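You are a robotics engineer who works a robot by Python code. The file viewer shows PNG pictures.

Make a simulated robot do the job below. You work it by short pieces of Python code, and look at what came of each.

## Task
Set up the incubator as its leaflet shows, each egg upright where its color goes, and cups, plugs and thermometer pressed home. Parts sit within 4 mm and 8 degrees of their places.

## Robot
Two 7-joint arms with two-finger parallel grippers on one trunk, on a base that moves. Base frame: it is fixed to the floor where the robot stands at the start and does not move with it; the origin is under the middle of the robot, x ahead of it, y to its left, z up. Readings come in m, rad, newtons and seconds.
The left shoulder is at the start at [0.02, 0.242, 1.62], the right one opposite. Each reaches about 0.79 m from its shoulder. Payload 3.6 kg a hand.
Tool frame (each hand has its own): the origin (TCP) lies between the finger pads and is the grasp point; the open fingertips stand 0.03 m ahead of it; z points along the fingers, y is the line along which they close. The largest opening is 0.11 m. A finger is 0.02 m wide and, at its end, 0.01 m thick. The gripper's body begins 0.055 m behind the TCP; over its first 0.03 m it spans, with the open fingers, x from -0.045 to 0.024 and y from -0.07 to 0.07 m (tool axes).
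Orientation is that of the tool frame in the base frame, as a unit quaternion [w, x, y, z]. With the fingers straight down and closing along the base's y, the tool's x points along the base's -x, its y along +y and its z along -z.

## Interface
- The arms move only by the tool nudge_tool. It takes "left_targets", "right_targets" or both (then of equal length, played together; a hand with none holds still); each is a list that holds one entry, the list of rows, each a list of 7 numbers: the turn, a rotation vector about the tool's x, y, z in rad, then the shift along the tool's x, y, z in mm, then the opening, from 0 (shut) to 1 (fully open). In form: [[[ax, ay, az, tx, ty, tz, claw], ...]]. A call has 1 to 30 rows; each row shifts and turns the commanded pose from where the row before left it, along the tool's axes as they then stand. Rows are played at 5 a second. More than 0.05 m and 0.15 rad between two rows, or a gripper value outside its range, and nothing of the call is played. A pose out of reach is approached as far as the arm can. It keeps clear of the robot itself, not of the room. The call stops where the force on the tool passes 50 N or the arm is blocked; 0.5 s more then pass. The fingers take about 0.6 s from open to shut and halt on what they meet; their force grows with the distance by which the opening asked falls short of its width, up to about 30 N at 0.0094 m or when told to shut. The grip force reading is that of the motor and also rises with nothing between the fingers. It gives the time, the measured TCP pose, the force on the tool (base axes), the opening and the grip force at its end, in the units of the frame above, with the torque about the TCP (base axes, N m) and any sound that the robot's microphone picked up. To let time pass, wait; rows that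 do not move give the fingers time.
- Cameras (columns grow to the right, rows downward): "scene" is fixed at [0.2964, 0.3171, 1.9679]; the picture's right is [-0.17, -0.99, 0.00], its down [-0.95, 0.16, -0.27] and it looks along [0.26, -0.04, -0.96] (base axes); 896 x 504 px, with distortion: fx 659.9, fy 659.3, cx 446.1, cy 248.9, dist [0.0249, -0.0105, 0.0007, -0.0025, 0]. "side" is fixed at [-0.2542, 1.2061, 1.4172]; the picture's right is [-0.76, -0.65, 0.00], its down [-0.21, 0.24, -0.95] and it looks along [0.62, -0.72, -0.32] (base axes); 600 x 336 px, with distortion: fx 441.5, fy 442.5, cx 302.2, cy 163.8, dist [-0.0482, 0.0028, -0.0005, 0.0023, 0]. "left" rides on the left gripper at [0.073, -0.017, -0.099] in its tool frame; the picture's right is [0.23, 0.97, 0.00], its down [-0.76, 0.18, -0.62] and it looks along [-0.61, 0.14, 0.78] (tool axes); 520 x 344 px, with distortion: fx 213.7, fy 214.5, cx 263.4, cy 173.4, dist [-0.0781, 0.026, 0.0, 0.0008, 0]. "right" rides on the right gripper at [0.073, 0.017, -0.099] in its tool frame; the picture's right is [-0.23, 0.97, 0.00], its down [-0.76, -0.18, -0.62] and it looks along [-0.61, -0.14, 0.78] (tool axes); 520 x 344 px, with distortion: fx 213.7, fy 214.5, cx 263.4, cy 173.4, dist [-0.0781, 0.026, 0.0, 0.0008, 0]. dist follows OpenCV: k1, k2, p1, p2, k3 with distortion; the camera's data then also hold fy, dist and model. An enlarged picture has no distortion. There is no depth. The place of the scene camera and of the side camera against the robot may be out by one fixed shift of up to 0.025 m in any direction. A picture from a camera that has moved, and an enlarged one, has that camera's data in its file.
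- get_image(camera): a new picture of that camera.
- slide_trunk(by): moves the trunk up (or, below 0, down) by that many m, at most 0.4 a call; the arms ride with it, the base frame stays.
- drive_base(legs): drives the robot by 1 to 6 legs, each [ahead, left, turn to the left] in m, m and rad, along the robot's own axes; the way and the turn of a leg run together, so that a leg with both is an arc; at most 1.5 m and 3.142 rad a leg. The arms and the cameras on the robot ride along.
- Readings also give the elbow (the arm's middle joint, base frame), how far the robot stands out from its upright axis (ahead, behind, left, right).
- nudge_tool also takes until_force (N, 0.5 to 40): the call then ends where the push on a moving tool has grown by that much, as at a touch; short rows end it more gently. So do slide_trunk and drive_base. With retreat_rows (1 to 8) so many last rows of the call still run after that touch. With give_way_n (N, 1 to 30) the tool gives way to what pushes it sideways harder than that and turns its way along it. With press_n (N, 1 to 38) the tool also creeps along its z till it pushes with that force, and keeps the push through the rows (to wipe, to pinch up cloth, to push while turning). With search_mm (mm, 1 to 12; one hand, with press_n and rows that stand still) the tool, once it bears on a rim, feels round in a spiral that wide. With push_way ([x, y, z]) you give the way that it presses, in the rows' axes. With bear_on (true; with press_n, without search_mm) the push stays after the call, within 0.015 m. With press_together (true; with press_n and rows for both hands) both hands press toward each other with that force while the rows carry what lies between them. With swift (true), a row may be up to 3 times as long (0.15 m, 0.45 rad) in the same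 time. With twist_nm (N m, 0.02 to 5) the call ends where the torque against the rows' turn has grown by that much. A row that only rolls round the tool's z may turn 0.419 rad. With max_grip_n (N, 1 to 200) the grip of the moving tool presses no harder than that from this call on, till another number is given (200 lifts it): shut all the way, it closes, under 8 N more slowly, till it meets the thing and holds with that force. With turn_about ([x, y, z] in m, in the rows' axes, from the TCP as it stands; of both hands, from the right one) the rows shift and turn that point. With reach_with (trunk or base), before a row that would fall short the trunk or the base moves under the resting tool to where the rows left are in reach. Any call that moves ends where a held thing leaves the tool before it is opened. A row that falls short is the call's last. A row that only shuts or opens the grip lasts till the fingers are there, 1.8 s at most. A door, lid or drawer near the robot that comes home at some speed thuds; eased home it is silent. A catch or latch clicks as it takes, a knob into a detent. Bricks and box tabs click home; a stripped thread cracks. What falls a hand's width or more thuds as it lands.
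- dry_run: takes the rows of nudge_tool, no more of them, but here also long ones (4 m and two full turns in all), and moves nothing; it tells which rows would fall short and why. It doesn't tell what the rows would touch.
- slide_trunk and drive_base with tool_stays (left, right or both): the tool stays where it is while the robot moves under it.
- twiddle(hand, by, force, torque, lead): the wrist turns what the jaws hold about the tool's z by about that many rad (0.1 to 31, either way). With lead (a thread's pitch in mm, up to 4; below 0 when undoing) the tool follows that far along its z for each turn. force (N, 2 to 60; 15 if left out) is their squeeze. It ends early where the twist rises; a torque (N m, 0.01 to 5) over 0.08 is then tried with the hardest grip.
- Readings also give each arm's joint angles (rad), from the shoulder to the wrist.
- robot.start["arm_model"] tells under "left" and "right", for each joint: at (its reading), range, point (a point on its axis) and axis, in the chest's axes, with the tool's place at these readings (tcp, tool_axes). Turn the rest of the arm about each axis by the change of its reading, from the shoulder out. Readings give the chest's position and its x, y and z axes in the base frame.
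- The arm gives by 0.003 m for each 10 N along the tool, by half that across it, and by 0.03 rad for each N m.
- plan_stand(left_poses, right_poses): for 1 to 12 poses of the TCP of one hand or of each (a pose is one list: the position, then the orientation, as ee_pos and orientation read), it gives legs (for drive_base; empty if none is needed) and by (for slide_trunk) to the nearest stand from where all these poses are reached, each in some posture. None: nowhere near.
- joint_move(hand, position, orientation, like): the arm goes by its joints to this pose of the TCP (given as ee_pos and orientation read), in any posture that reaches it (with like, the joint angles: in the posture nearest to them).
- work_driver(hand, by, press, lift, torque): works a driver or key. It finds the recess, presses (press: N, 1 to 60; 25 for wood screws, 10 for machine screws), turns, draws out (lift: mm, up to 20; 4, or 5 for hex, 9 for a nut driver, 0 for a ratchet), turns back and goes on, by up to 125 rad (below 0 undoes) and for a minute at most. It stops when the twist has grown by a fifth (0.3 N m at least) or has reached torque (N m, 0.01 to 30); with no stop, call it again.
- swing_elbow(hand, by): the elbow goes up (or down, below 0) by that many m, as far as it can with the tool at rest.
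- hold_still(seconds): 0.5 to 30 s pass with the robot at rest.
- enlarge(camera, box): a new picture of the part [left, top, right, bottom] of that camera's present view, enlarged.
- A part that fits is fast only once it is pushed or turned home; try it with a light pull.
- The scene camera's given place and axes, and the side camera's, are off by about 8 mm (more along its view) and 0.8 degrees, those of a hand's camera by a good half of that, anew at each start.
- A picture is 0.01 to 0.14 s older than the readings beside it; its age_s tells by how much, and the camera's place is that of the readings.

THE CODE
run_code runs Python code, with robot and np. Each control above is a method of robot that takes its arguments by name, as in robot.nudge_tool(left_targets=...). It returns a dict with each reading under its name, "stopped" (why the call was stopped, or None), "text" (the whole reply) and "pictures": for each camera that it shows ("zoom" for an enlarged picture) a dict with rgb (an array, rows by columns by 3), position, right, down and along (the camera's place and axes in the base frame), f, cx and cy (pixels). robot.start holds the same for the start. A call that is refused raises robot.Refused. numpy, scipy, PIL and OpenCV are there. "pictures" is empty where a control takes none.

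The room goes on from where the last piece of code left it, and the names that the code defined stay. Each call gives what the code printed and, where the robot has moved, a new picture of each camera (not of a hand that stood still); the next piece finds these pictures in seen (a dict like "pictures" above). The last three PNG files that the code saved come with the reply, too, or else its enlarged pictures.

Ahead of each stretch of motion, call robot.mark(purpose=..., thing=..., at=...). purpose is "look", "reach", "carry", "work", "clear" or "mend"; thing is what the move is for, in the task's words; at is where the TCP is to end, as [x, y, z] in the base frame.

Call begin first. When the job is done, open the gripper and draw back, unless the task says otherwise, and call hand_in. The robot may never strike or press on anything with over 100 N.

Request:
begin()

```text
The code runs in /workdir/runs/start0.
t: 0.0
left_ee_pos: [0.4072, 0.3306, 1.1866]
left_orientation: [-0.001, 0.0, 1.0, -0.001]
left_contact_force: [-0.3, 0.1, 0.5]
left_wrist_torque: [0.0, -0.01, -0.02]
left_grip_width: 0.11
left_grip_force: 0.0
left_joint angles: [0.272, 0.033, 0.25, 1.567, 0.824, -2.33, 0.602]
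left_elbow: [0.1314, 0.2596, 1.3276]
right_ee_pos: [0.3382, -0.0828, 1.1439]
right_orientation: [-0.001, 0.0, 1.0, 0.0]
right_contact_force: [-0.3, 0.1, 0.4]
right_wrist_torque: [0.0, 0.01, 0.01]
right_grip_width: 0.1097
right_grip_force: 0.1
right_joint angles: [0.099, -0.066, -0.442, 1.625, 0.74, -2.169, 1.201]
right_elbow: [0.0782, -0.2068, 1.3155]
trunk travel left (down, up): [-0.733, 0.03]
robot x, y, heading: [-0.0012, -0.0001, 0.005]
stands out: [0.465, 0.27, 0.401, 0.298]
chest position: [0.0013, -0.0001, 1.6197]
chest axes: [[1.0, 0.0, -0.0005], [0.0, 1.0, -0.0001], [0.0005, 0.0001, 1.0]]
at 0 s; pictures: scene, right, left, side
```

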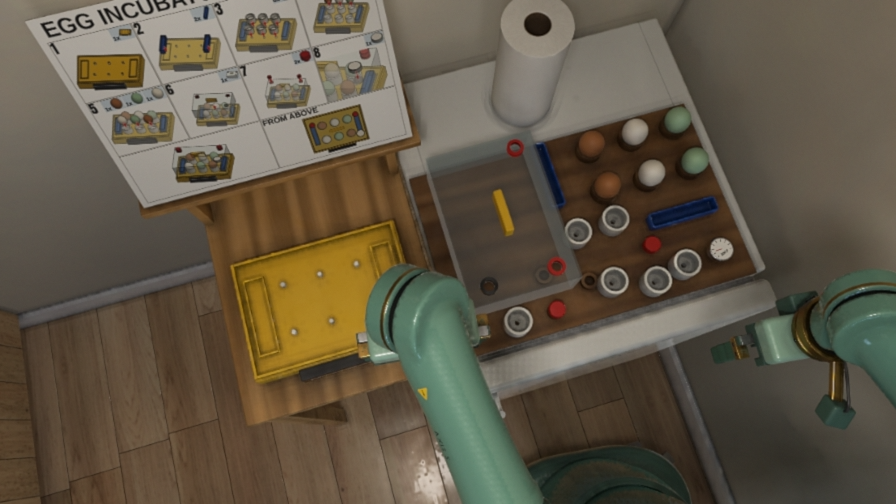

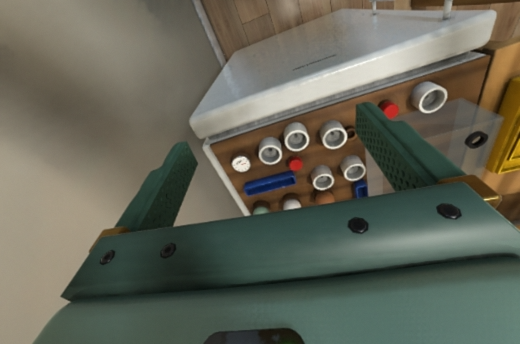

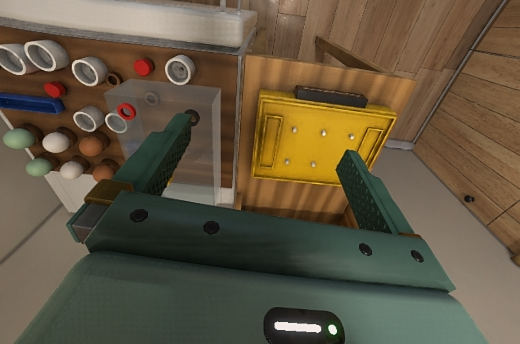

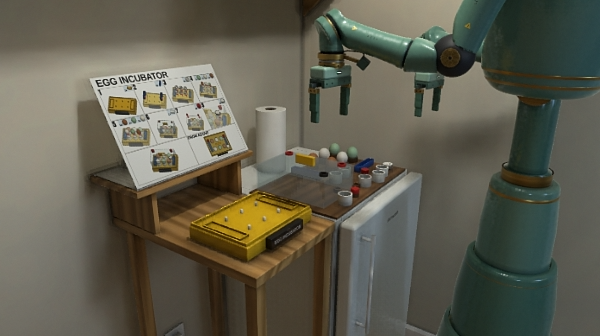

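```python
from PIL import Image
import cv2
def sv(r,name):
    p=r['pictures']['zoom']; Image.fromarray(p['rgb']).save(name); return p
r=robot.enlarge(camera='scene',box=[20,0,230,140]); z1=sv(r,'z1.png'); print(r['text']); print({k:v for k,v in z1.items() if k!='rgb'}, z1['rgb'].shape)
r=robot.enlarge(camera='scene',box=[210,0,420,140]); z2=sv(r,'z2.png')
r=robot.enlarge(camera='side',box=[80,55,260,195]); z3=sv(r,'z3.png')
print(robot.start.keys())
print({k:v for k,v in robot.start['pictures']['scene'].items() if k!='rgb'})
print(robot.start['arm_model'])
```

```text
3.62 times; it has an f, cx and cy of its own
{'position': array([0.2964, 0.3171, 1.9679]), 'right': array([-0.1655, -0.9862,  0.    ]), 'down': array([-0.9506,  0.1595, -0.2665]), 'along': array([ 0.2628, -0.0441, -0.9638]), 'f': 2388.6, 'cx': 1596.6, 'cy': 896.3, 'age_s': 0.13} (506, 896, 3)
dict_keys(['stopped', 'text', 't', 'left_ee_pos', 'left_orientation', 'left_contact_force', 'left_wrist_torque', 'left_grip_width', 'left_grip_force', 'left_joint angles', 'left_elbow', 'right_ee_pos', 'right_orientation', 'right_contact_force', 'right_wrist_torque', 'right_grip_width', 'right_grip_force', 'right_joint angles', 'right_elbow', 'trunk travel left (down, up)', 'robot x, y, heading', 'stands out', 'chest position', 'chest axes', 'pictures', 'arm_model'])
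{'position': array([0.2964, 0.3171, 1.9679]), 'right': array([-0.1655, -0.9862,  0.    ]), 'down': array([-0.9506,  0.1595, -0.2665]), 'along': array([ 0.2628, -0.0441, -0.9638]), 'f': 659.9, 'cx': 446.1, 'cy': 248.9, 'fy': 659.3, 'dist': array([ 0.0249, -0.0105,  0.0007, -0.0025,  0.    ]), 'model': 'radial', 'age_s': 0.13}
{'left': {'at': [0.27279, 0.03246, 0.24923, 1.56765, 0.8238, -2.33054, 0.60284], 'range': [[-1.15192, 2.96706], [-0.40143, 2.56563], [-2.56563, 2.56563], [0.03491, 2.51327], [-2.86234, 2.86234], [-2.86234, 2.86234], [-3.00197, 3.00197]], 'point': [[0.0195, 0.1735, 0.0003], [0.0195, 0.2416, 0.0003], [0.0448, 0.2446, -0.0898], [0.1308, 0.2589, -0.2921], [0.2245, 0.2826, -0.2957], [0.407, 0.3309, -0.2436], [0.4069, 0.3309, -0.2986]], 'axis': [[0.0, -1.0, -0.0001], [0.9629, 0.0, 0.2698], [-0.2696, -0.0326, 0.9624], [0.2461, -0.9686, 0.0362], [-0.9318, -0.2467, -0.2662], [-0.4908, -0.7134, 0.5002], [0.0002, -0.0001, 1.0]], 'slides': [False, False, False, False, False, False, False], 'tcp': [0.4069, 0.3309, -0.4336], 'tool_axes': [[-1.0, -0.0001, 0.0002], [-0.0001, 1.0, 0.0001], [-0.0002, 0.0001, -1.0]]}, 'right': {'at': [0.09948, -0.06702, -0.44157, 1.62543, 0.73985, -2.16944, 1.20114], 'range': [[-1.15192, 2.96706], [-0.40143, 2.56563], [-2.56563, 2.56563], [0.03491, 2.51327], [-2.86234, 2.86234], [-2.86234, 2.86234], [-3.00197, 3.00197]], 'point': [[0.0195, -0.1738, 0.0002], [0.0195, -0.2418, 0.0002], [0.0288, -0.2356, -0.0927], [0.0767, -0.2085, -0.3061], [0.163, -0.167, -0.3189], [0.3373, -0.0843, -0.2851], [0.3373, -0.0843, -0.3401]], 'axis': [[0.0, -1.0, -0.0001], [-0.995, 0.0, -0.0996], [0.0993, 0.067, -0.9928], [0.4313, -0.902, -0.0177], [0.89, 0.4221, 0.1725], [0.8074, -0.3131, -0.5], [0.0002, -0.0002, -1.0]], 'slides': [False, False, False, False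, False, False, False], 'tcp': [0.3373, -0.0843, -0.4751], 'tool_axes': [[-1.0, 0.0002, -0.0002], [0.0002, 1.0, -0.0002], [0.0002, -0.0002, -1.0]]}}
at 0 s; pictures: z1.png, z2.png, z3.png
```

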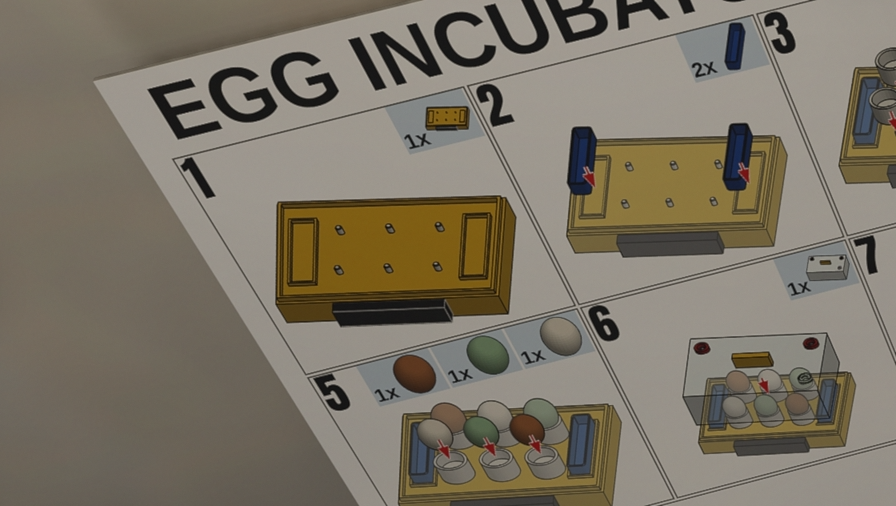

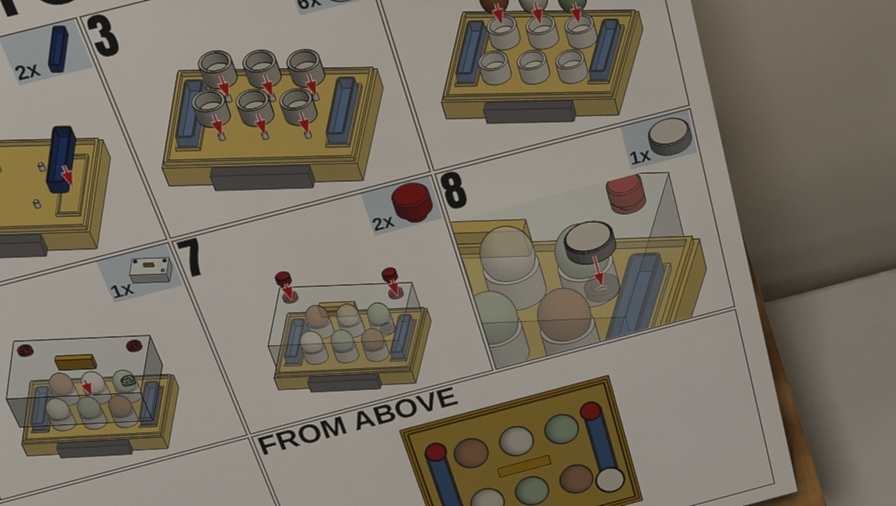

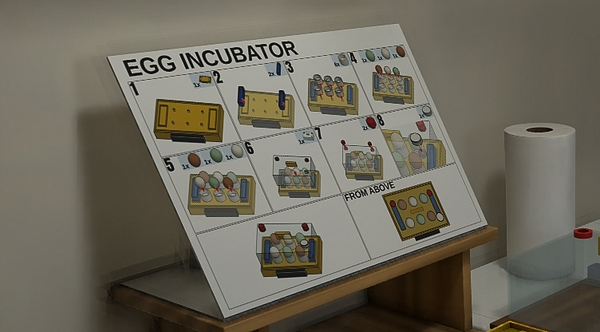

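```python
r=robot.enlarge(camera='scene',box=[270,75,420,160]); z1=sv(r,'z1.png')
r=robot.enlarge(camera='scene',box=[130,115,280,200]); z2=sv(r,'z2.png')
r=robot.enlarge(camera='scene',box=[170,55,320,140]); z3=sv(r,'z3.png')
```

```text
at 0 s; pictures: z1.png, z2.png, z3.png
```

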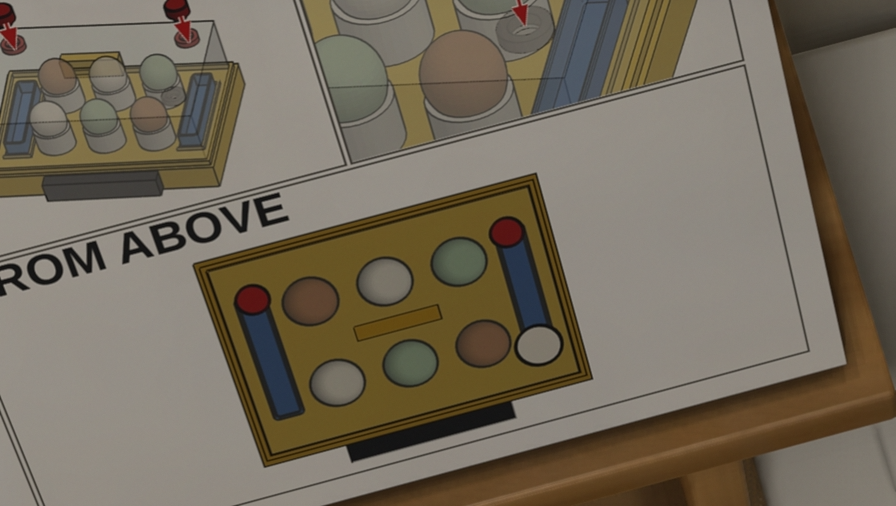

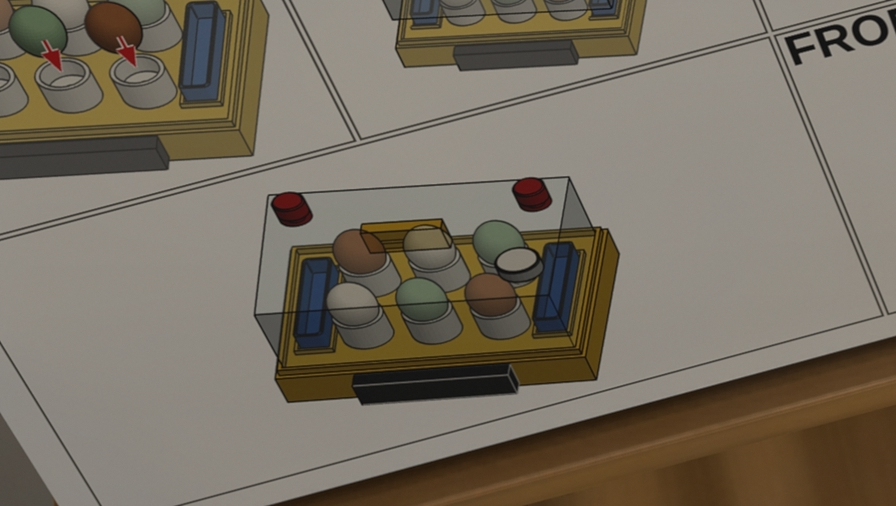

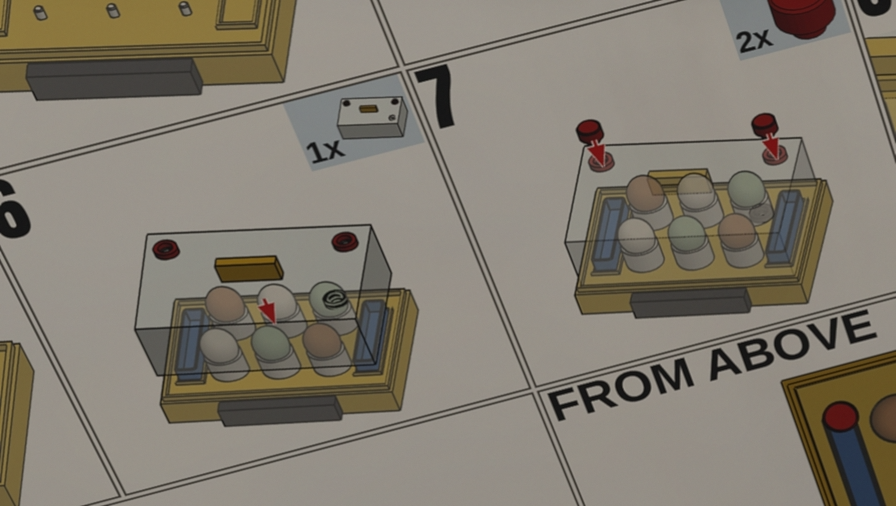

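```python
r=robot.enlarge(camera='scene',box=[400,120,640,350]); z1=sv(r,'z1.png')
r=robot.enlarge(camera='scene',box=[540,90,770,320]); z2=sv(r,'z2.png')
r=robot.enlarge(camera='scene',box=[210,200,450,400]); z3=sv(r,'z3.png')
```

```text
at 0 s; pictures: z1.png, z2.png, z3.png
```

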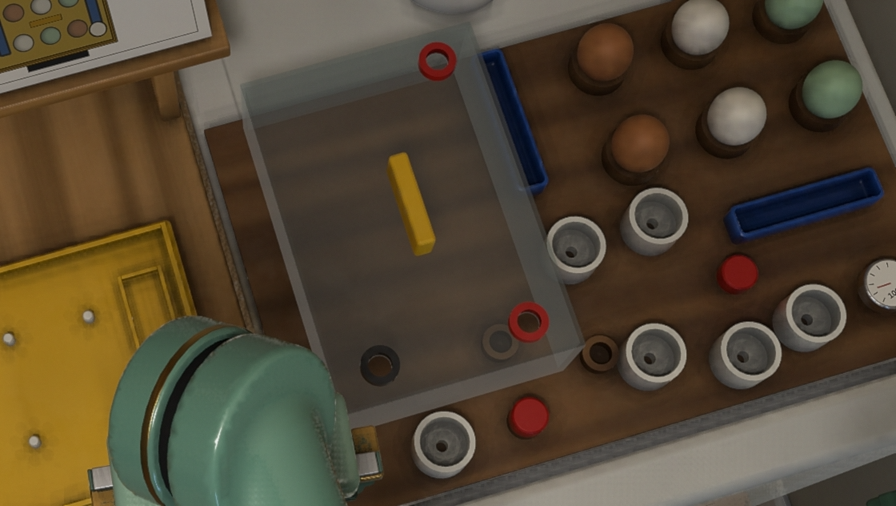

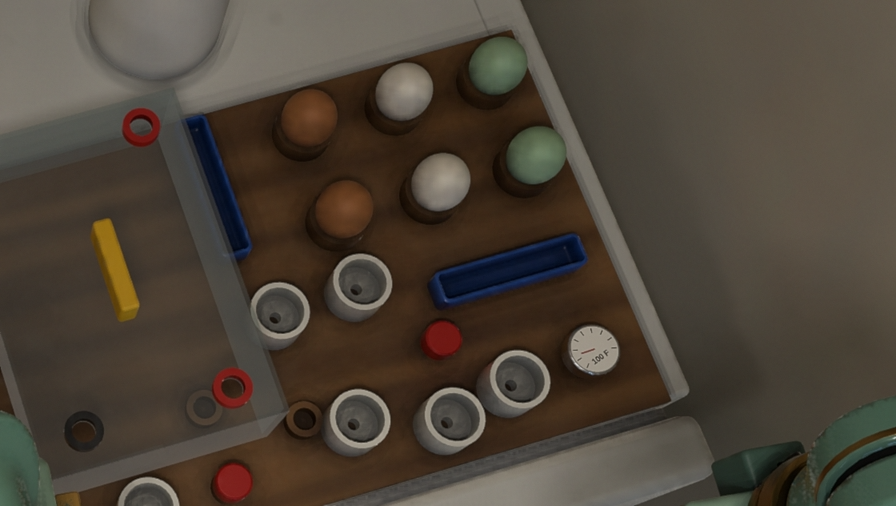

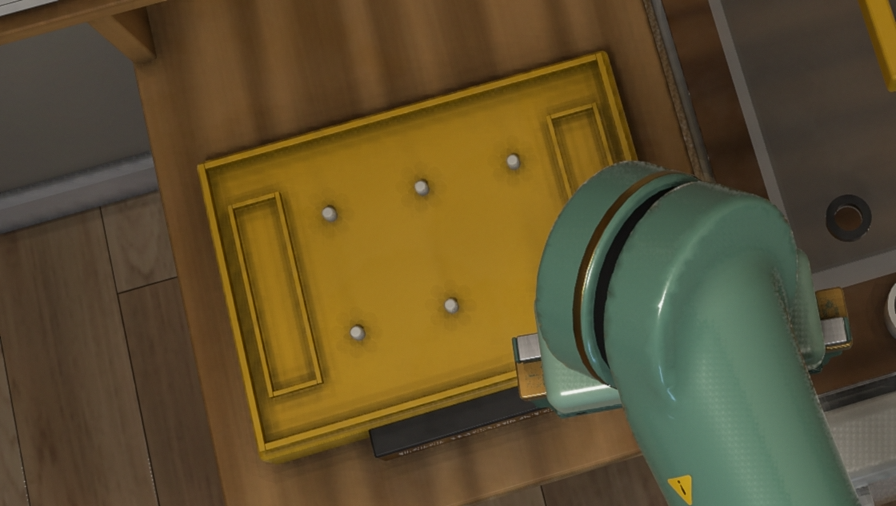

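```python
r=robot.enlarge(camera='side',box=[270,135,400,215]); z1=sv(r,'z1.png')
r=robot.enlarge(camera='side',box=[180,180,320,270]); z2=sv(r,'z2.png')
r=robot.enlarge(camera='side',box=[160,65,240,130]); z3=sv(r,'z3.png')
```

```text
at 0 s; pictures: z1.png, z2.png, z3.png
```

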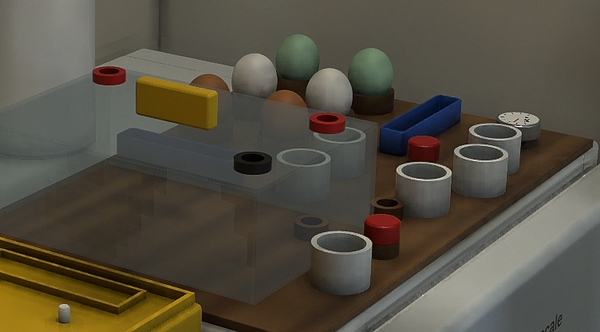

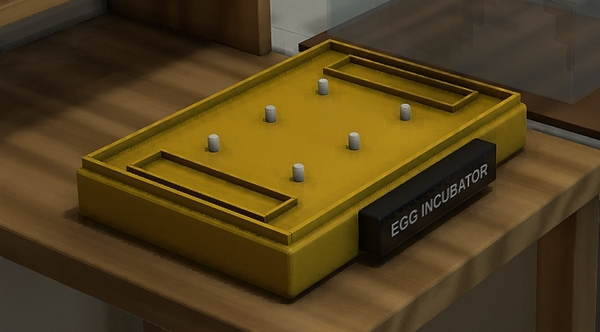

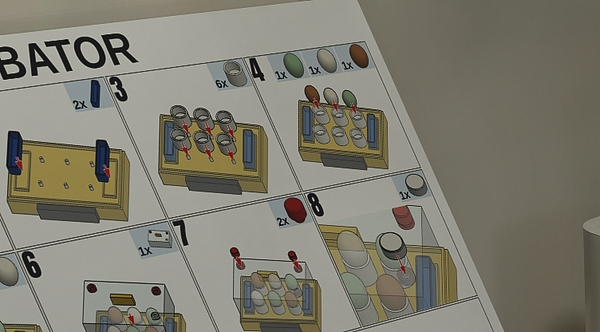

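```python
import pickle
from scipy.spatial.transform import Rotation as Rot
from scipy.optimize import least_squares
PICS={}
def zoom(cam,box,name,save=True):
    r=robot.enlarge(camera=cam,box=box); p=dict(r['pictures']['zoom']); p['cam']=cam
    if cam in('left','right'):
        p['tcp']=np.array(ST[cam+'_ee_pos']); p['q']=np.array(ST[cam+'_orientation'])
    PICS[name]=p
    if save: Image.fromarray(p['rgb']).save(name+'.png')
    return p
ST=robot.start
def Rc(p): return np.array([p['right'],p['down'],p['along']],float).T
def ray(p,uv):
    K=np.array([[p['f'],0,p['cx']],[0,p.get('fy',p['f']),p['cy']],[0,0,1.]])
    d=p.get('dist',None)
    n=cv2.undistortPoints(np.array(uv,float).reshape(1,1,2),K,None if d is None else np.array(d,float)).ravel()
    v=Rc(p)@np.array([n[0],n[1],1]); return np.array(p['position'],float),v/np.linalg.norm(v)
def tri(obs):
    A=np.zeros((3,3));b=np.zeros(3);R=[]
    for p,uv in obs:
        o,v=ray(p,uv);M=np.eye(3)-np.outer(v,v);A+=M;b+=M@o;R.append((o,M))
    X=np.linalg.solve(A,b); return X,[round(1000*np.linalg.norm(M@(X-o)),1) for o,M in R]
def onz(p,uv,z):
    o,v=ray(p,uv); return o+v*(z-o[2])/v[2]
zoom('left',[240,70,410,200],'L0base'); zoom('left',[0,30,220,190],'L0parts'); zoom('right',[215,70,470,230],'R0parts')
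for n in PICS: print(n,PICS[n]['rgb'].shape,{k:v for k,v in PICS[n].items() if k!='rgb'})
```

```text
L0base (347, 520, 3) {'position': array([0.3339, 0.315 , 1.2847]), 'right': array([-2.265e-01,  9.740e-01, -6.000e-04]), 'down': array([0.7632, 0.1778, 0.6213]), 'along': array([ 0.6052,  0.1402, -0.7836]), 'f': 548.2, 'cx': 94.0, 'cy': 276.2, 'age_s': 0.056, 'cam': 'left', 'tcp': array([0.4072, 0.3306, 1.1866]), 'q': array([-0.001,  0.   ,  1.   , -0.001])}
L0parts (347, 520, 3) {'position': array([0.3339, 0.315 , 1.2847]), 'right': array([-2.265e-01,  9.740e-01, -6.000e-04]), 'down': array([0.7632, 0.1778, 0.6213]), 'along': array([ 0.6052,  0.1402, -0.7836]), 'f': 438.9, 'cx': 579.2, 'cy': 310.5, 'age_s': 0.056, 'cam': 'left', 'tcp': array([0.4072, 0.3306, 1.1866]), 'q': array([-0.001,  0.   ,  1.   , -0.001])}
R0parts (347, 520, 3) {'position': array([ 0.2645, -0.0667,  1.2438]), 'right': array([2.286e-01, 9.735e-01, 2.000e-04]), 'down': array([ 0.762 , -0.179 ,  0.6223]), 'along': array([ 0.6058, -0.1421, -0.7828]), 'f': 414.2, 'cx': 96.0, 'cy': 221.3, 'age_s': 0.039, 'cam': 'right', 'tcp': array([ 0.3382, -0.0828,  1.1439]), 'q': array([-0.001,  0.   ,  1.   ,  0.   ])}
at 0 s; pictures: L0base.png, L0parts.png, R0parts.png
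```

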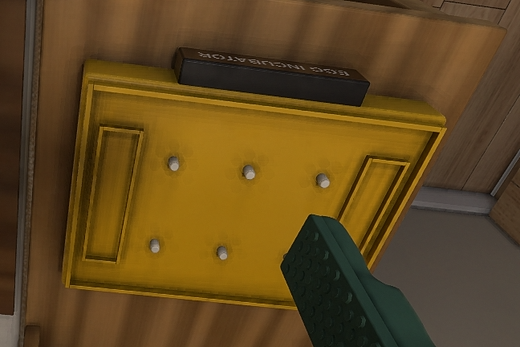

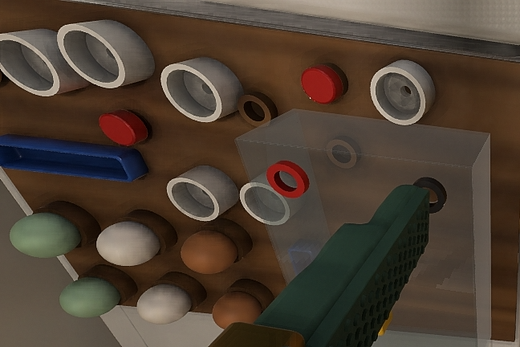

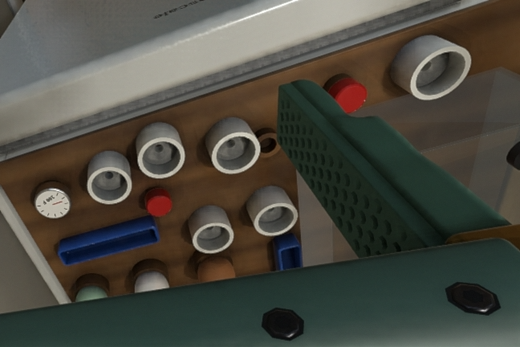

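```python
zoom('scene',[220,210,420,390],'S0base'); zoom('scene',[470,200,660,345],'S0a'); zoom('scene',[570,180,760,310],'S0b')
```

```text
at 0 s; pictures: S0base.png, S0a.png, S0b.png
```

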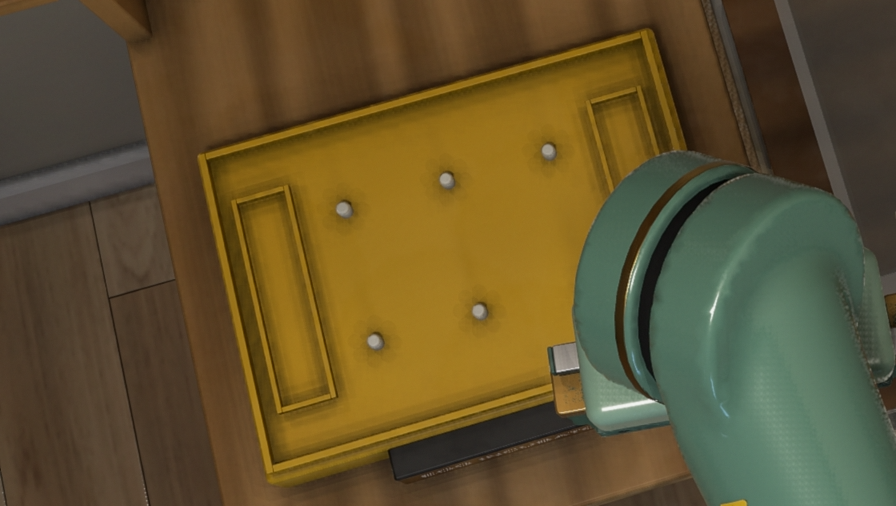

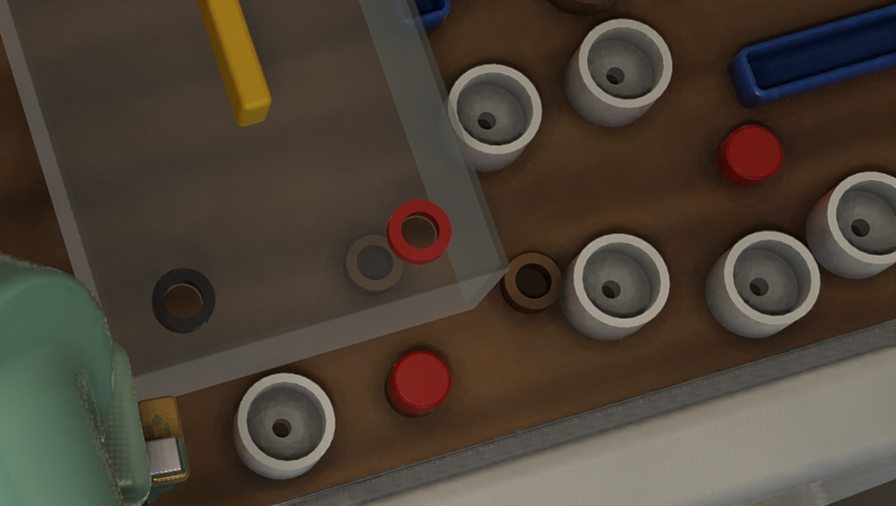

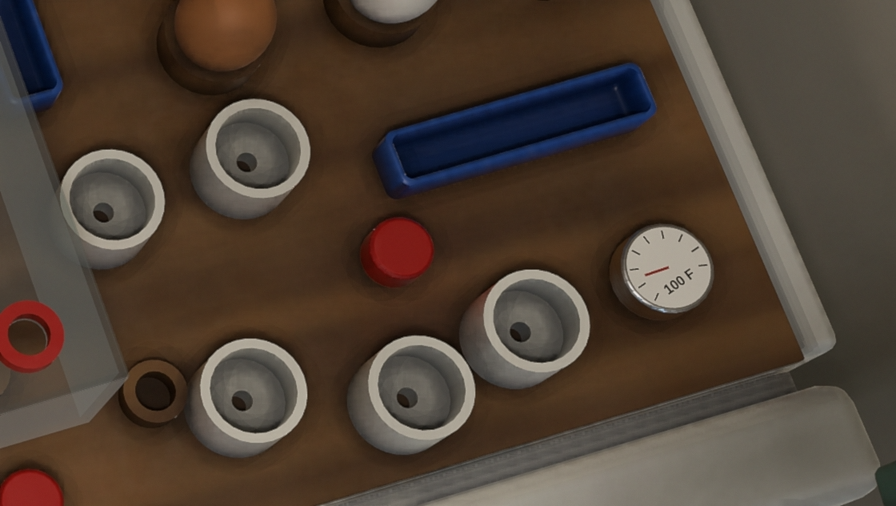

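```python
zoom('side',[185,185,315,265],'D0base'); zoom('side',[310,145,400,210],'D0a'); zoom('side',[255,140,350,210],'D0b')
```

```text
at 0 s; pictures: D0base.png, D0a.png, D0b.png
```

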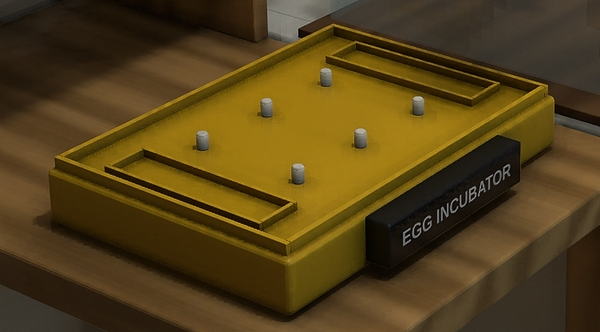

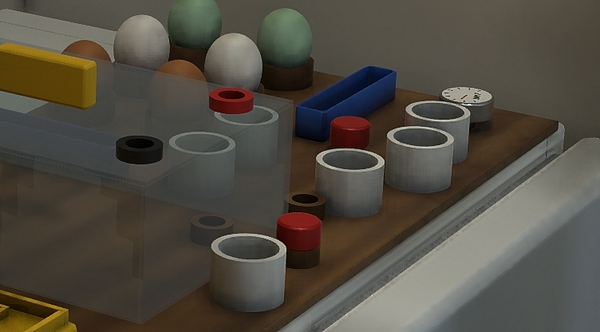

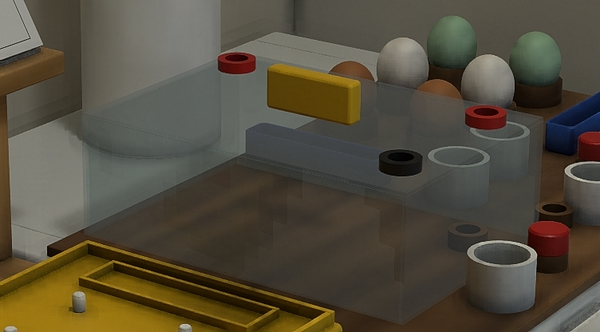

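```python
OBS=[]
def add(n,**k):
    for f,uv in k.items(): OBS.append((n,f,np.array(uv,float)))
add('S0a',c1=(286,424),c2=(619,283),c3=(769,280),c5=(495,110),c6=(625,66),p1=(421,378),p2=(752,152),rr1=(420,230),br=(183,299),wr=(534,281))
add('S0b',c4=(537,319),th=(668,268))
add('D0a',c1=(248,247),c2=(350,160),c3=(420,137),c4=(437,111),c5=(202,143),c6=(246,115),p1=(299,221),p2=(350,123),th=(466,95),rr1=(231,95),br=(139,144),wr=(306,200))
add('L0parts',c1=(398,99),c2=(193,92),c3=(92,55),c5=(266,203),c6=(193,199),p1=(318,85),p2=(117,129),rr1=(287,180),wr=(254,110))
add('R0parts',c1=(440,75),c2=(236,153),c3=(161,159),c4=(109,185),c5=(275,219),c6=(212,237),p1=(350,96),p2=(159,205),th=(52,204))
add('S0base',BL=(343,208),BM=(446,179),BR=(548,150),FL=(374,340),FM=(479,310),kBL=(199,156),kBR=(652,29),kFL=(267,472))
add('D0base',BL=(202,133),BM=(266,101),BR=(326,71),FL=(297,166),FM=(360,131),FR=(418,99),kBL=(55,157),kBR=(334,24),kFL=(288,245),kFR=(548,85))
add('L0base',FR=(173,166),FM=(249,174),FL=(323,183),BR=(154,248),BM=(223,255),kFL=(447,128),kFR=(88,82),kBR=(65,288))
CAMS=['scene','side','left','right']
CAL={c:np.zeros(6) for c in CAMS}
def q2R(q): return Rot.from_quat([q[1],q[2],q[3],q[0]]).as_matrix()
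def corr(p,cal=None):
    # corrected camera pose; correction expressed in the camera's own axes
    c=(CAL if cal is None else cal)[p['cam']]
    R0=Rc(p); U,_,Vt=np.linalg.svd(R0); R0=U@Vt
    return np.array(p['position'],float)+R0@c[:3], R0@Rot.from_rotvec(c[3:]).as_matrix()
def proj(p,X,cal=None):
    o,R=corr(p,cal); Y=(np.atleast_2d(X)-o)@R; x=Y[:,0]/Y[:,2]; y=Y[:,1]/Y[:,2]
    d=p.get('dist',None)
    if d is not None:
        r2=x*x+y*y; k=1+d[0]*r2+d[1]*r2*r2+d[4]*r2**3
        x,y=x*k+2*d[2]*x*y+d[3]*(r2+2*x*x), y*k+d[2]*(r2+2*y*y)+2*d[3]*x*y
    uv=np.stack([p['f']*x+p['cx'],p.get('fy',p['f'])*y+p['cy']],1)
    return uv if np.ndim(X)>1 else uv[0]
def ray(p,uv):
    K=np.array([[p['f'],0,p['cx']],[0,p.get('fy',p['f']),p['cy']],[0,0,1.]])
    d=p.get('dist',None)
    n=cv2.undistortPoints(np.array(uv,float).reshape(1,1,2),K,None if d is None else np.array(d,float)).ravel()
    o,R=corr(p); v=R@np.array([n[0],n[1],1]); return o,v/np.linalg.norm(v)
PT={}
def bundle(verbose=True):
    names=sorted({f for n,f,uv in OBS}); 
    names=[f for f in names if len({n for n,g,uv in OBS if g==f})>1]
    X0=np.array([tri([(PICS[n],uv) for n,g,uv in OBS if g==f])[0] for f in names])
    ob=[(n,names.index(f),uv) for n,f,uv in OBS if f in names]
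    def res(x):
        cal={c:x[6*i:6*i+6] for i,c in enumerate(CAMS)}; X=x[24:].reshape(-1,3)
        r=[(proj(PICS[n],X[j],cal)-uv)/1.0 for n,j,uv in ob]
        for c in CAMS:
            s=[.012]*3+[.009]*3 if c in('scene','side') else [.003]*3+[.005]*3
            r.append(cal[c]/np.array(s))
        return np.concatenate(r)
    s=least_squares(res,np.concatenate([CAL[c] for c in CAMS]+[X0.ravel()]),loss='soft_l1',x_scale=0.003)
    for i,c in enumerate(CAMS): CAL[c]=s.x[6*i:6*i+6]
    for j,f in enumerate(names): PT[f]=s.x[24:].reshape(-1,3)[j]
    if verbose:
        for c in CAMS: print(c,np.round(CAL[c][:3]*1000,1),np.round(np.degrees(CAL[c][3:]),2))
        r=s.fun[:2*len(ob)].reshape(-1,2); print('rms',np.sqrt((r**2).mean()))
        for (n,j,uv),e in zip(ob,r):
            if np.linalg.norm(e)>2: print('  big',n,names[j],e.round(1))
        for f in names: print(f,PT[f].round(4))
    return s
s=bundle()
```

```text
scene [-12.3   2.6  22.5] [-0.01  0.04  0.52]
side [-5.9  5.2 -4. ] [-0.44  0.08 -0.35]
left [-0.5  0.5 -7.7] [-0.05  0.17 -0.16]
right [ 0.1 -0.2  2.5] [-0.08 -0.13  0.05]
rms 0.7238641769329971
  big S0a c1 [-0.7 -2.3]
  big L0parts c1 [ 0.3 -3.1]
  big R0parts c3 [ 1.  -1.8]
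  big R0parts p1 [-0.4  3.6]
  big L0base kBR [-3.2 -1.9]
BL [0.5734 0.5493 0.9048]
BM [0.5803 0.489  0.9037]
BR [0.5871 0.4284 0.9031]
FL [0.495  0.5403 0.9042]
FM [0.5015 0.48   0.9037]
FR [0.5087 0.4192 0.9029]
br [0.5021 0.2283 0.9557]
c1 [0.4501 0.1864 0.8918]
c2 [0.4874 0.0185 0.8898]
c3 [ 0.4765 -0.0516  0.8896]
c4 [ 0.4979 -0.1094  0.888 ]
c5 [0.5803 0.0568 0.8897]
c6 [ 0.5914 -0.0103  0.8892]
kBL [0.619  0.6284 0.9028]
kBR [0.651  0.3589 0.899 ]
kFL [0.432  0.6076 0.9022]
kFR [0.4616 0.3404 0.9002]
p1 [0.4594 0.1192 0.8851]
p2 [ 0.5398 -0.0625  0.8816]
rr1 [0.5147 0.1189 0.9548]
th [ 0.5116 -0.1744  0.88  ]
wr [0.499  0.0522 0.8687]
at 0 s; pictures: none, as the robot has not moved
```

```python
S=dict(robot.start['pictures']['scene']);S['cam']='scene';PICS['S0']=S
D=dict(robot.start['pictures']['side']);D['cam']='side';PICS['D0']=D
for nm,uv,z in [('wallfloor a',(676,345),0.0),('wallfloor b',(730,490),0),('door R',(772,305),0.85),('door L',(492,392),0.85),('table FL',(249,423),0.855),('table F',(400,383),0.855),('towel',(527,100),0.86),('shelfL',(143,215),1.0),('shelfR',(420,143),1.0),
   ('eB1',(591,144),0.895),('eB2',(607,185),0.895),('eW1',(635,131),0.895),('eW2',(651,173),0.895),('eG1',(678,120),0.895),('eG2',(695,161),0.895),('t1a',(541,144),0.878),('t1b',(559,205),0.878),('t2a',(649,221),0.878),('t2b',(716,204),0.878),('handle',(504,212),0.975),('robot base',(600,446),0.25),('left wall',(20,320),0),('backwall',(200,280),0)]:
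    print(nm,onz(S,uv,z).round(3))
def Rdown(yaw):
    # yaw 0: closing along base y, tool x = -x
    return Rot.from_euler('z',yaw,degrees=True).as_matrix()@np.diag([-1.,1,-1])
def R2q(R):
    q=Rot.from_matrix(R).as_quat(); return [q[3],q[0],q[1],q[2]]
def pose(p,yaw): return list(map(float,p))+list(map(float,R2q(Rdown(yaw))))
for hand in('left','right'):
  for y in (90,-90):
    P=[pose([0.71,-0.165,0.91],y),pose([0.71,-0.165,0.98],y),pose([0.45,0.186,0.9],y),pose([0.573,0.549,0.93],y),pose([0.495,0.54,0.93],y),pose([0.53,0.59,0.93],0),pose([0.68,0.06,0.9],0),pose([0.51,-0.174,0.9],y),pose([0.59,0.59,1.03],0)]
    r=robot.plan_stand(**{hand+'_poses':P}); print(hand,y,r['text'])
```

```text
wallfloor a [ 0.426 -0.375  0.   ]
wallfloor b [ 0.014 -0.415  0.   ]
door R [ 0.409 -0.244  0.85 ]
door L [0.35  0.246 0.85 ]
table FL [0.371 0.636 0.855]
table F [0.39  0.391 0.855]
towel [0.849 0.084 0.86 ]
shelfL [0.691 0.722 1.   ]
shelfR [0.735 0.295 1.   ]
eB1 [0.729 0.001 0.895]
eB2 [ 0.651 -0.008  0.895]
eW1 [ 0.74  -0.08   0.895]
eW2 [ 0.659 -0.087  0.895]
eG1 [ 0.747 -0.159  0.895]
eG2 [ 0.667 -0.167  0.895]
t1a [0.752 0.082 0.878]
t1b [0.636 0.075 0.878]
t2a [ 0.581 -0.068  0.878]
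t2b [ 0.59  -0.189  0.878]
handle [0.609 0.185 0.975]
robot base [ 0.203 -0.035  0.25 ]
left wall [0.837 1.508 0.   ]
backwall [0.865 0.983 0.   ]
left 90 legs: [[0.075, 0.075, 0.0], [0.0, 0.0, -1.047]]
by: -0.3
left -90 legs: [[0.075, 0.075, 0.0], [0.0, 0.0, -1.047]]
by: -0.3
right 90 legs: [[0.075, 0.225, 0.0], [0.0, 0.0, 1.047]]
by: -0.3
right -90 legs: [[0.075, 0.225, 0.0], [0.0, 0.0, 1.047]]
by: -0.3
at 0 s; pictures: scene, side
```

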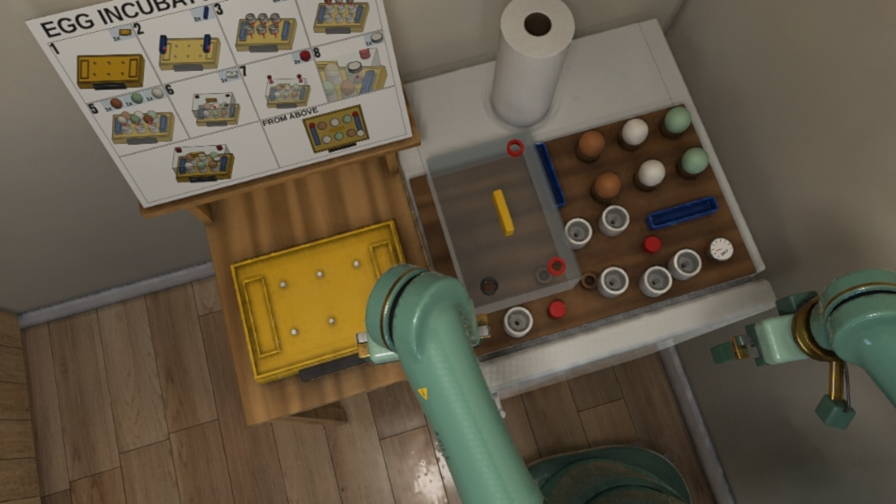

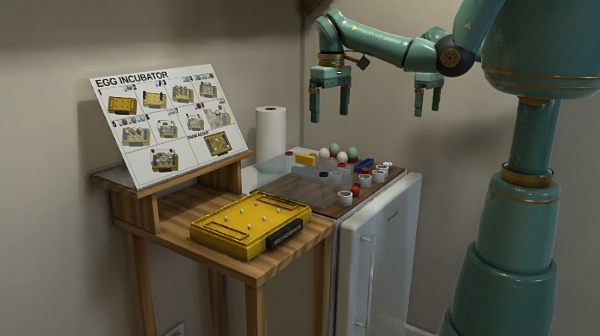

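```python
zoom('scene',[440,290,820,504],'S0robot'); zoom('side',[300,150,600,336],'D0robot'); zoom('right',[180,0,520,150],'R0door')
```

```text
at 0 s; pictures: S0robot.png, D0robot.png, R0door.png
```

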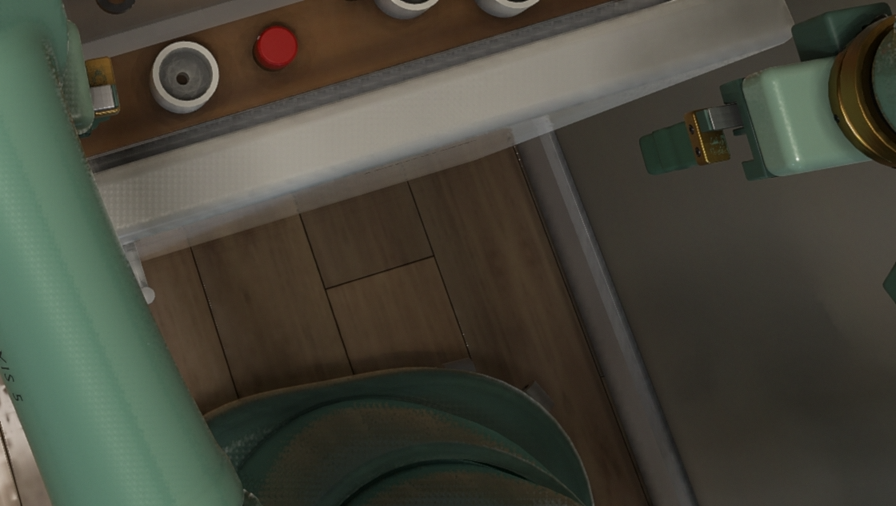

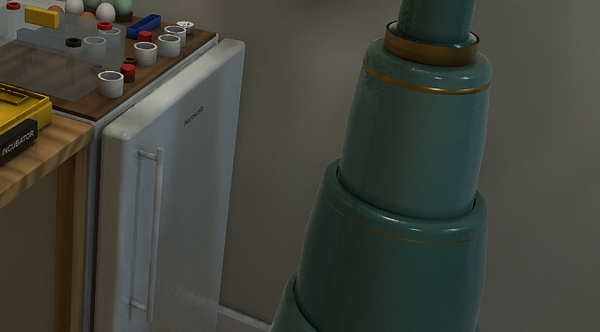

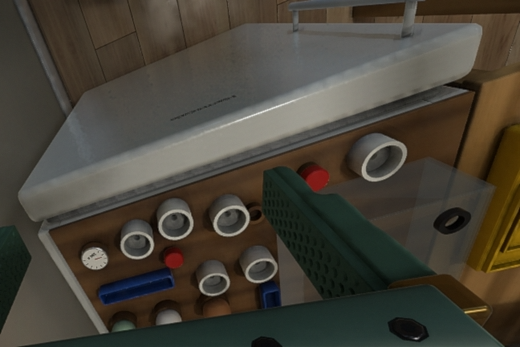

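```python
p=PICS['S0robot']
for uv in [(205,413),(260,392),(330,377),(420,367),(470,371),(520,392),(560,428),(585,475),(595,503)]:
    print(uv,[onz(p,uv,z)[:2].round(3) for z in(0.05,0.15,0.25)])
print('handle top',tri([(p,(149,294)),(PICS['D0robot'],(160,149)),(PICS['R0door'],(420,0))]))
print('handle top',tri([(p,(149,294)),(PICS['D0robot'],(160,149))]))
print('door TL',tri([(PICS['R0door'],(478,28)),(PICS['D0robot'],(128,140))]))
print('door TR',tri([(PICS['R0door'],(20,190)),(PICS['D0robot'],(243,42)),(p,(795,38))]))
print('door bottom',onz(p,(143,262),0.03),onz(p,(552,128),0.03))
print('table leg',onz(S,(345,420),0),onz(S,(322,408),0.0))
print('table corner',tri([(S,(249,423)),(D,(254,278))]))
print('shelf R', tri([(S,(420,143)),(D,(253,151))]),'shelf L',tri([(S,(141,210)),(D,(137,193))]))
print('leaflet TL',tri([(S,(26,22)),(D,(89,78))]))
print('towel top',tri([(S,(537,24)),(D,(270,108))]))
```

```text
(205, 413) [array([0.178, 0.13 ]), array([0.185, 0.14 ]), array([0.191, 0.151])]
(260, 392) [array([0.19 , 0.062]), array([0.196, 0.076]), array([0.202, 0.091])]
(330, 377) [array([ 0.192, -0.021]), array([ 0.198, -0.003]), array([0.204, 0.016])]
(420, 367) [array([ 0.185, -0.127]), array([ 0.191, -0.103]), array([ 0.197, -0.079])]
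(470, 371) [array([ 0.17 , -0.183]), array([ 0.177, -0.156]), array([ 0.184, -0.129])]
(520, 392) [array([ 0.137, -0.234]), array([ 0.146, -0.205]), array([ 0.155, -0.175])]
(560, 428) [array([ 0.091, -0.269]), array([ 0.102, -0.238]), array([ 0.113, -0.206])]
(585, 475) [array([ 0.037, -0.284]), array([ 0.051, -0.252]), array([ 0.065, -0.219])]
(595, 503) [array([ 0.006, -0.287]), array([ 0.021, -0.255]), array([ 0.037, -0.222])]
handle top (array([0.31474778, 0.23296689, 0.81511939]), [np.float64(1.8), np.float64(0.9), np.float64(0.9)])
handle top (array([0.31415023, 0.23325183, 0.81538013]), [np.float64(1.3), np.float64(1.3)])
door TL (array([0.34908629, 0.2801994 , 0.83906215]), [np.float64(1.4), np.float64(1.4)])
door TR (array([ 0.40702551, -0.25201709,  0.84209774]), [np.float64(4.0), np.float64(4.4), np.float64(3.1)])
door bottom [0.35849953 0.16550631 0.03      ] [ 0.42819196 -0.35877639  0.03      ]
table leg [0.38406177 0.60943647 0.        ] [0.4285929  0.66965456 0.        ]
table corner (array([0.37260431, 0.63903094, 0.85183553]), [np.float64(2.5), np.float64(2.5)])
shelf R (array([0.73775793, 0.29412675, 0.99193854]), [np.float64(0.8), np.float64(0.8)]) shelf L (array([0.69920197, 0.72456838, 0.99441123]), [np.float64(3.0), np.float64(3.0)])
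leaflet TL (array([0.84781157, 0.73401721, 1.25998342]), [np.float64(0.1), np.float64(0.1)])
towel top (array([0.85625853, 0.09356392, 1.08266752]), [np.float64(0.5), np.float64(0.5)])
at 0 s; pictures: none, as the robot has not moved
```

```python
zoom('scene',[470,125,620,215],'S0t1'); zoom('scene',[570,100,730,200],'S0eggs'); zoom('side',[280,140,345,180],'D0t1')
```

```text
at 0 s; pictures: S0t1.png, S0eggs.png, D0t1.png
```

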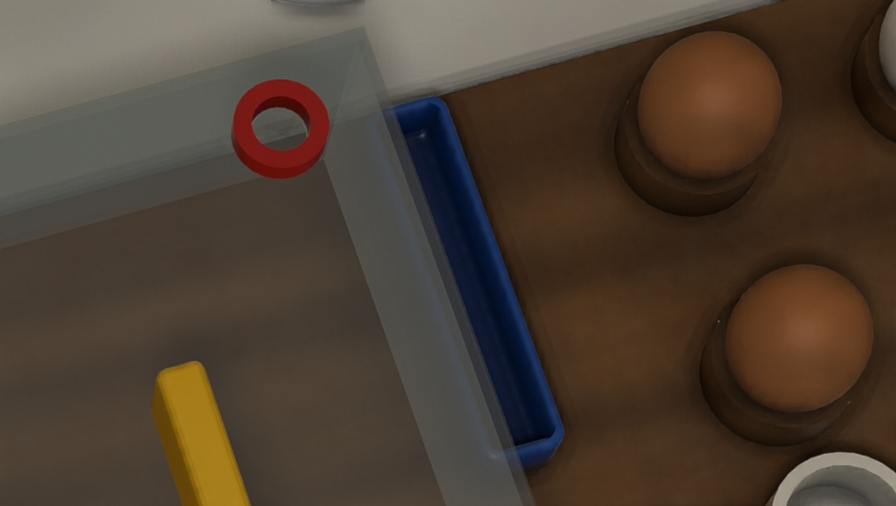

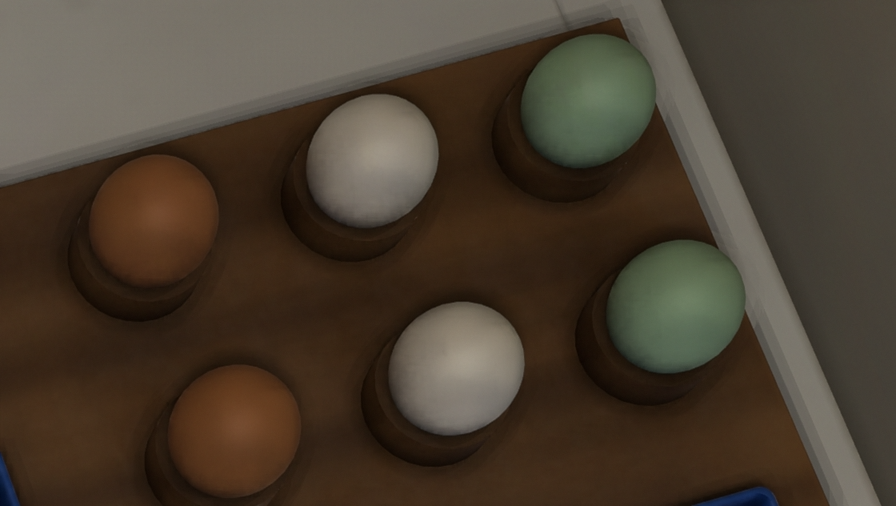

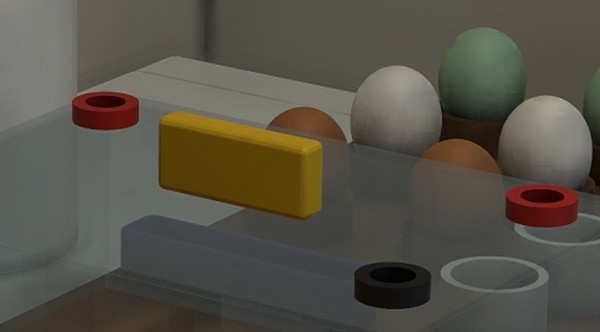

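```python
def enh(name,out,g=0.6,k=1):
    a=PICS[name]['rgb'].astype(float)/255; a=(a**g); a=(a-a.min())/(a.max()-a.min())
    im=Image.fromarray((a*255).astype(np.uint8)); im=im.resize((im.width*k,im.height*k),Image.BICUBIC); im.save(out)
zoom('scene',[400,120,600,320],'S0lid',False); zoom('side',[255,140,345,210],'D0lid',False); zoom('side',[315,138,385,178],'D0eggs',False)
enh('S0lid','a.png',k=2); enh('D0lid','b.png',k=2); enh('D0eggs','c.png',k=2)
```

```text
at 0 s; pictures: a.png, b.png, c.png
```

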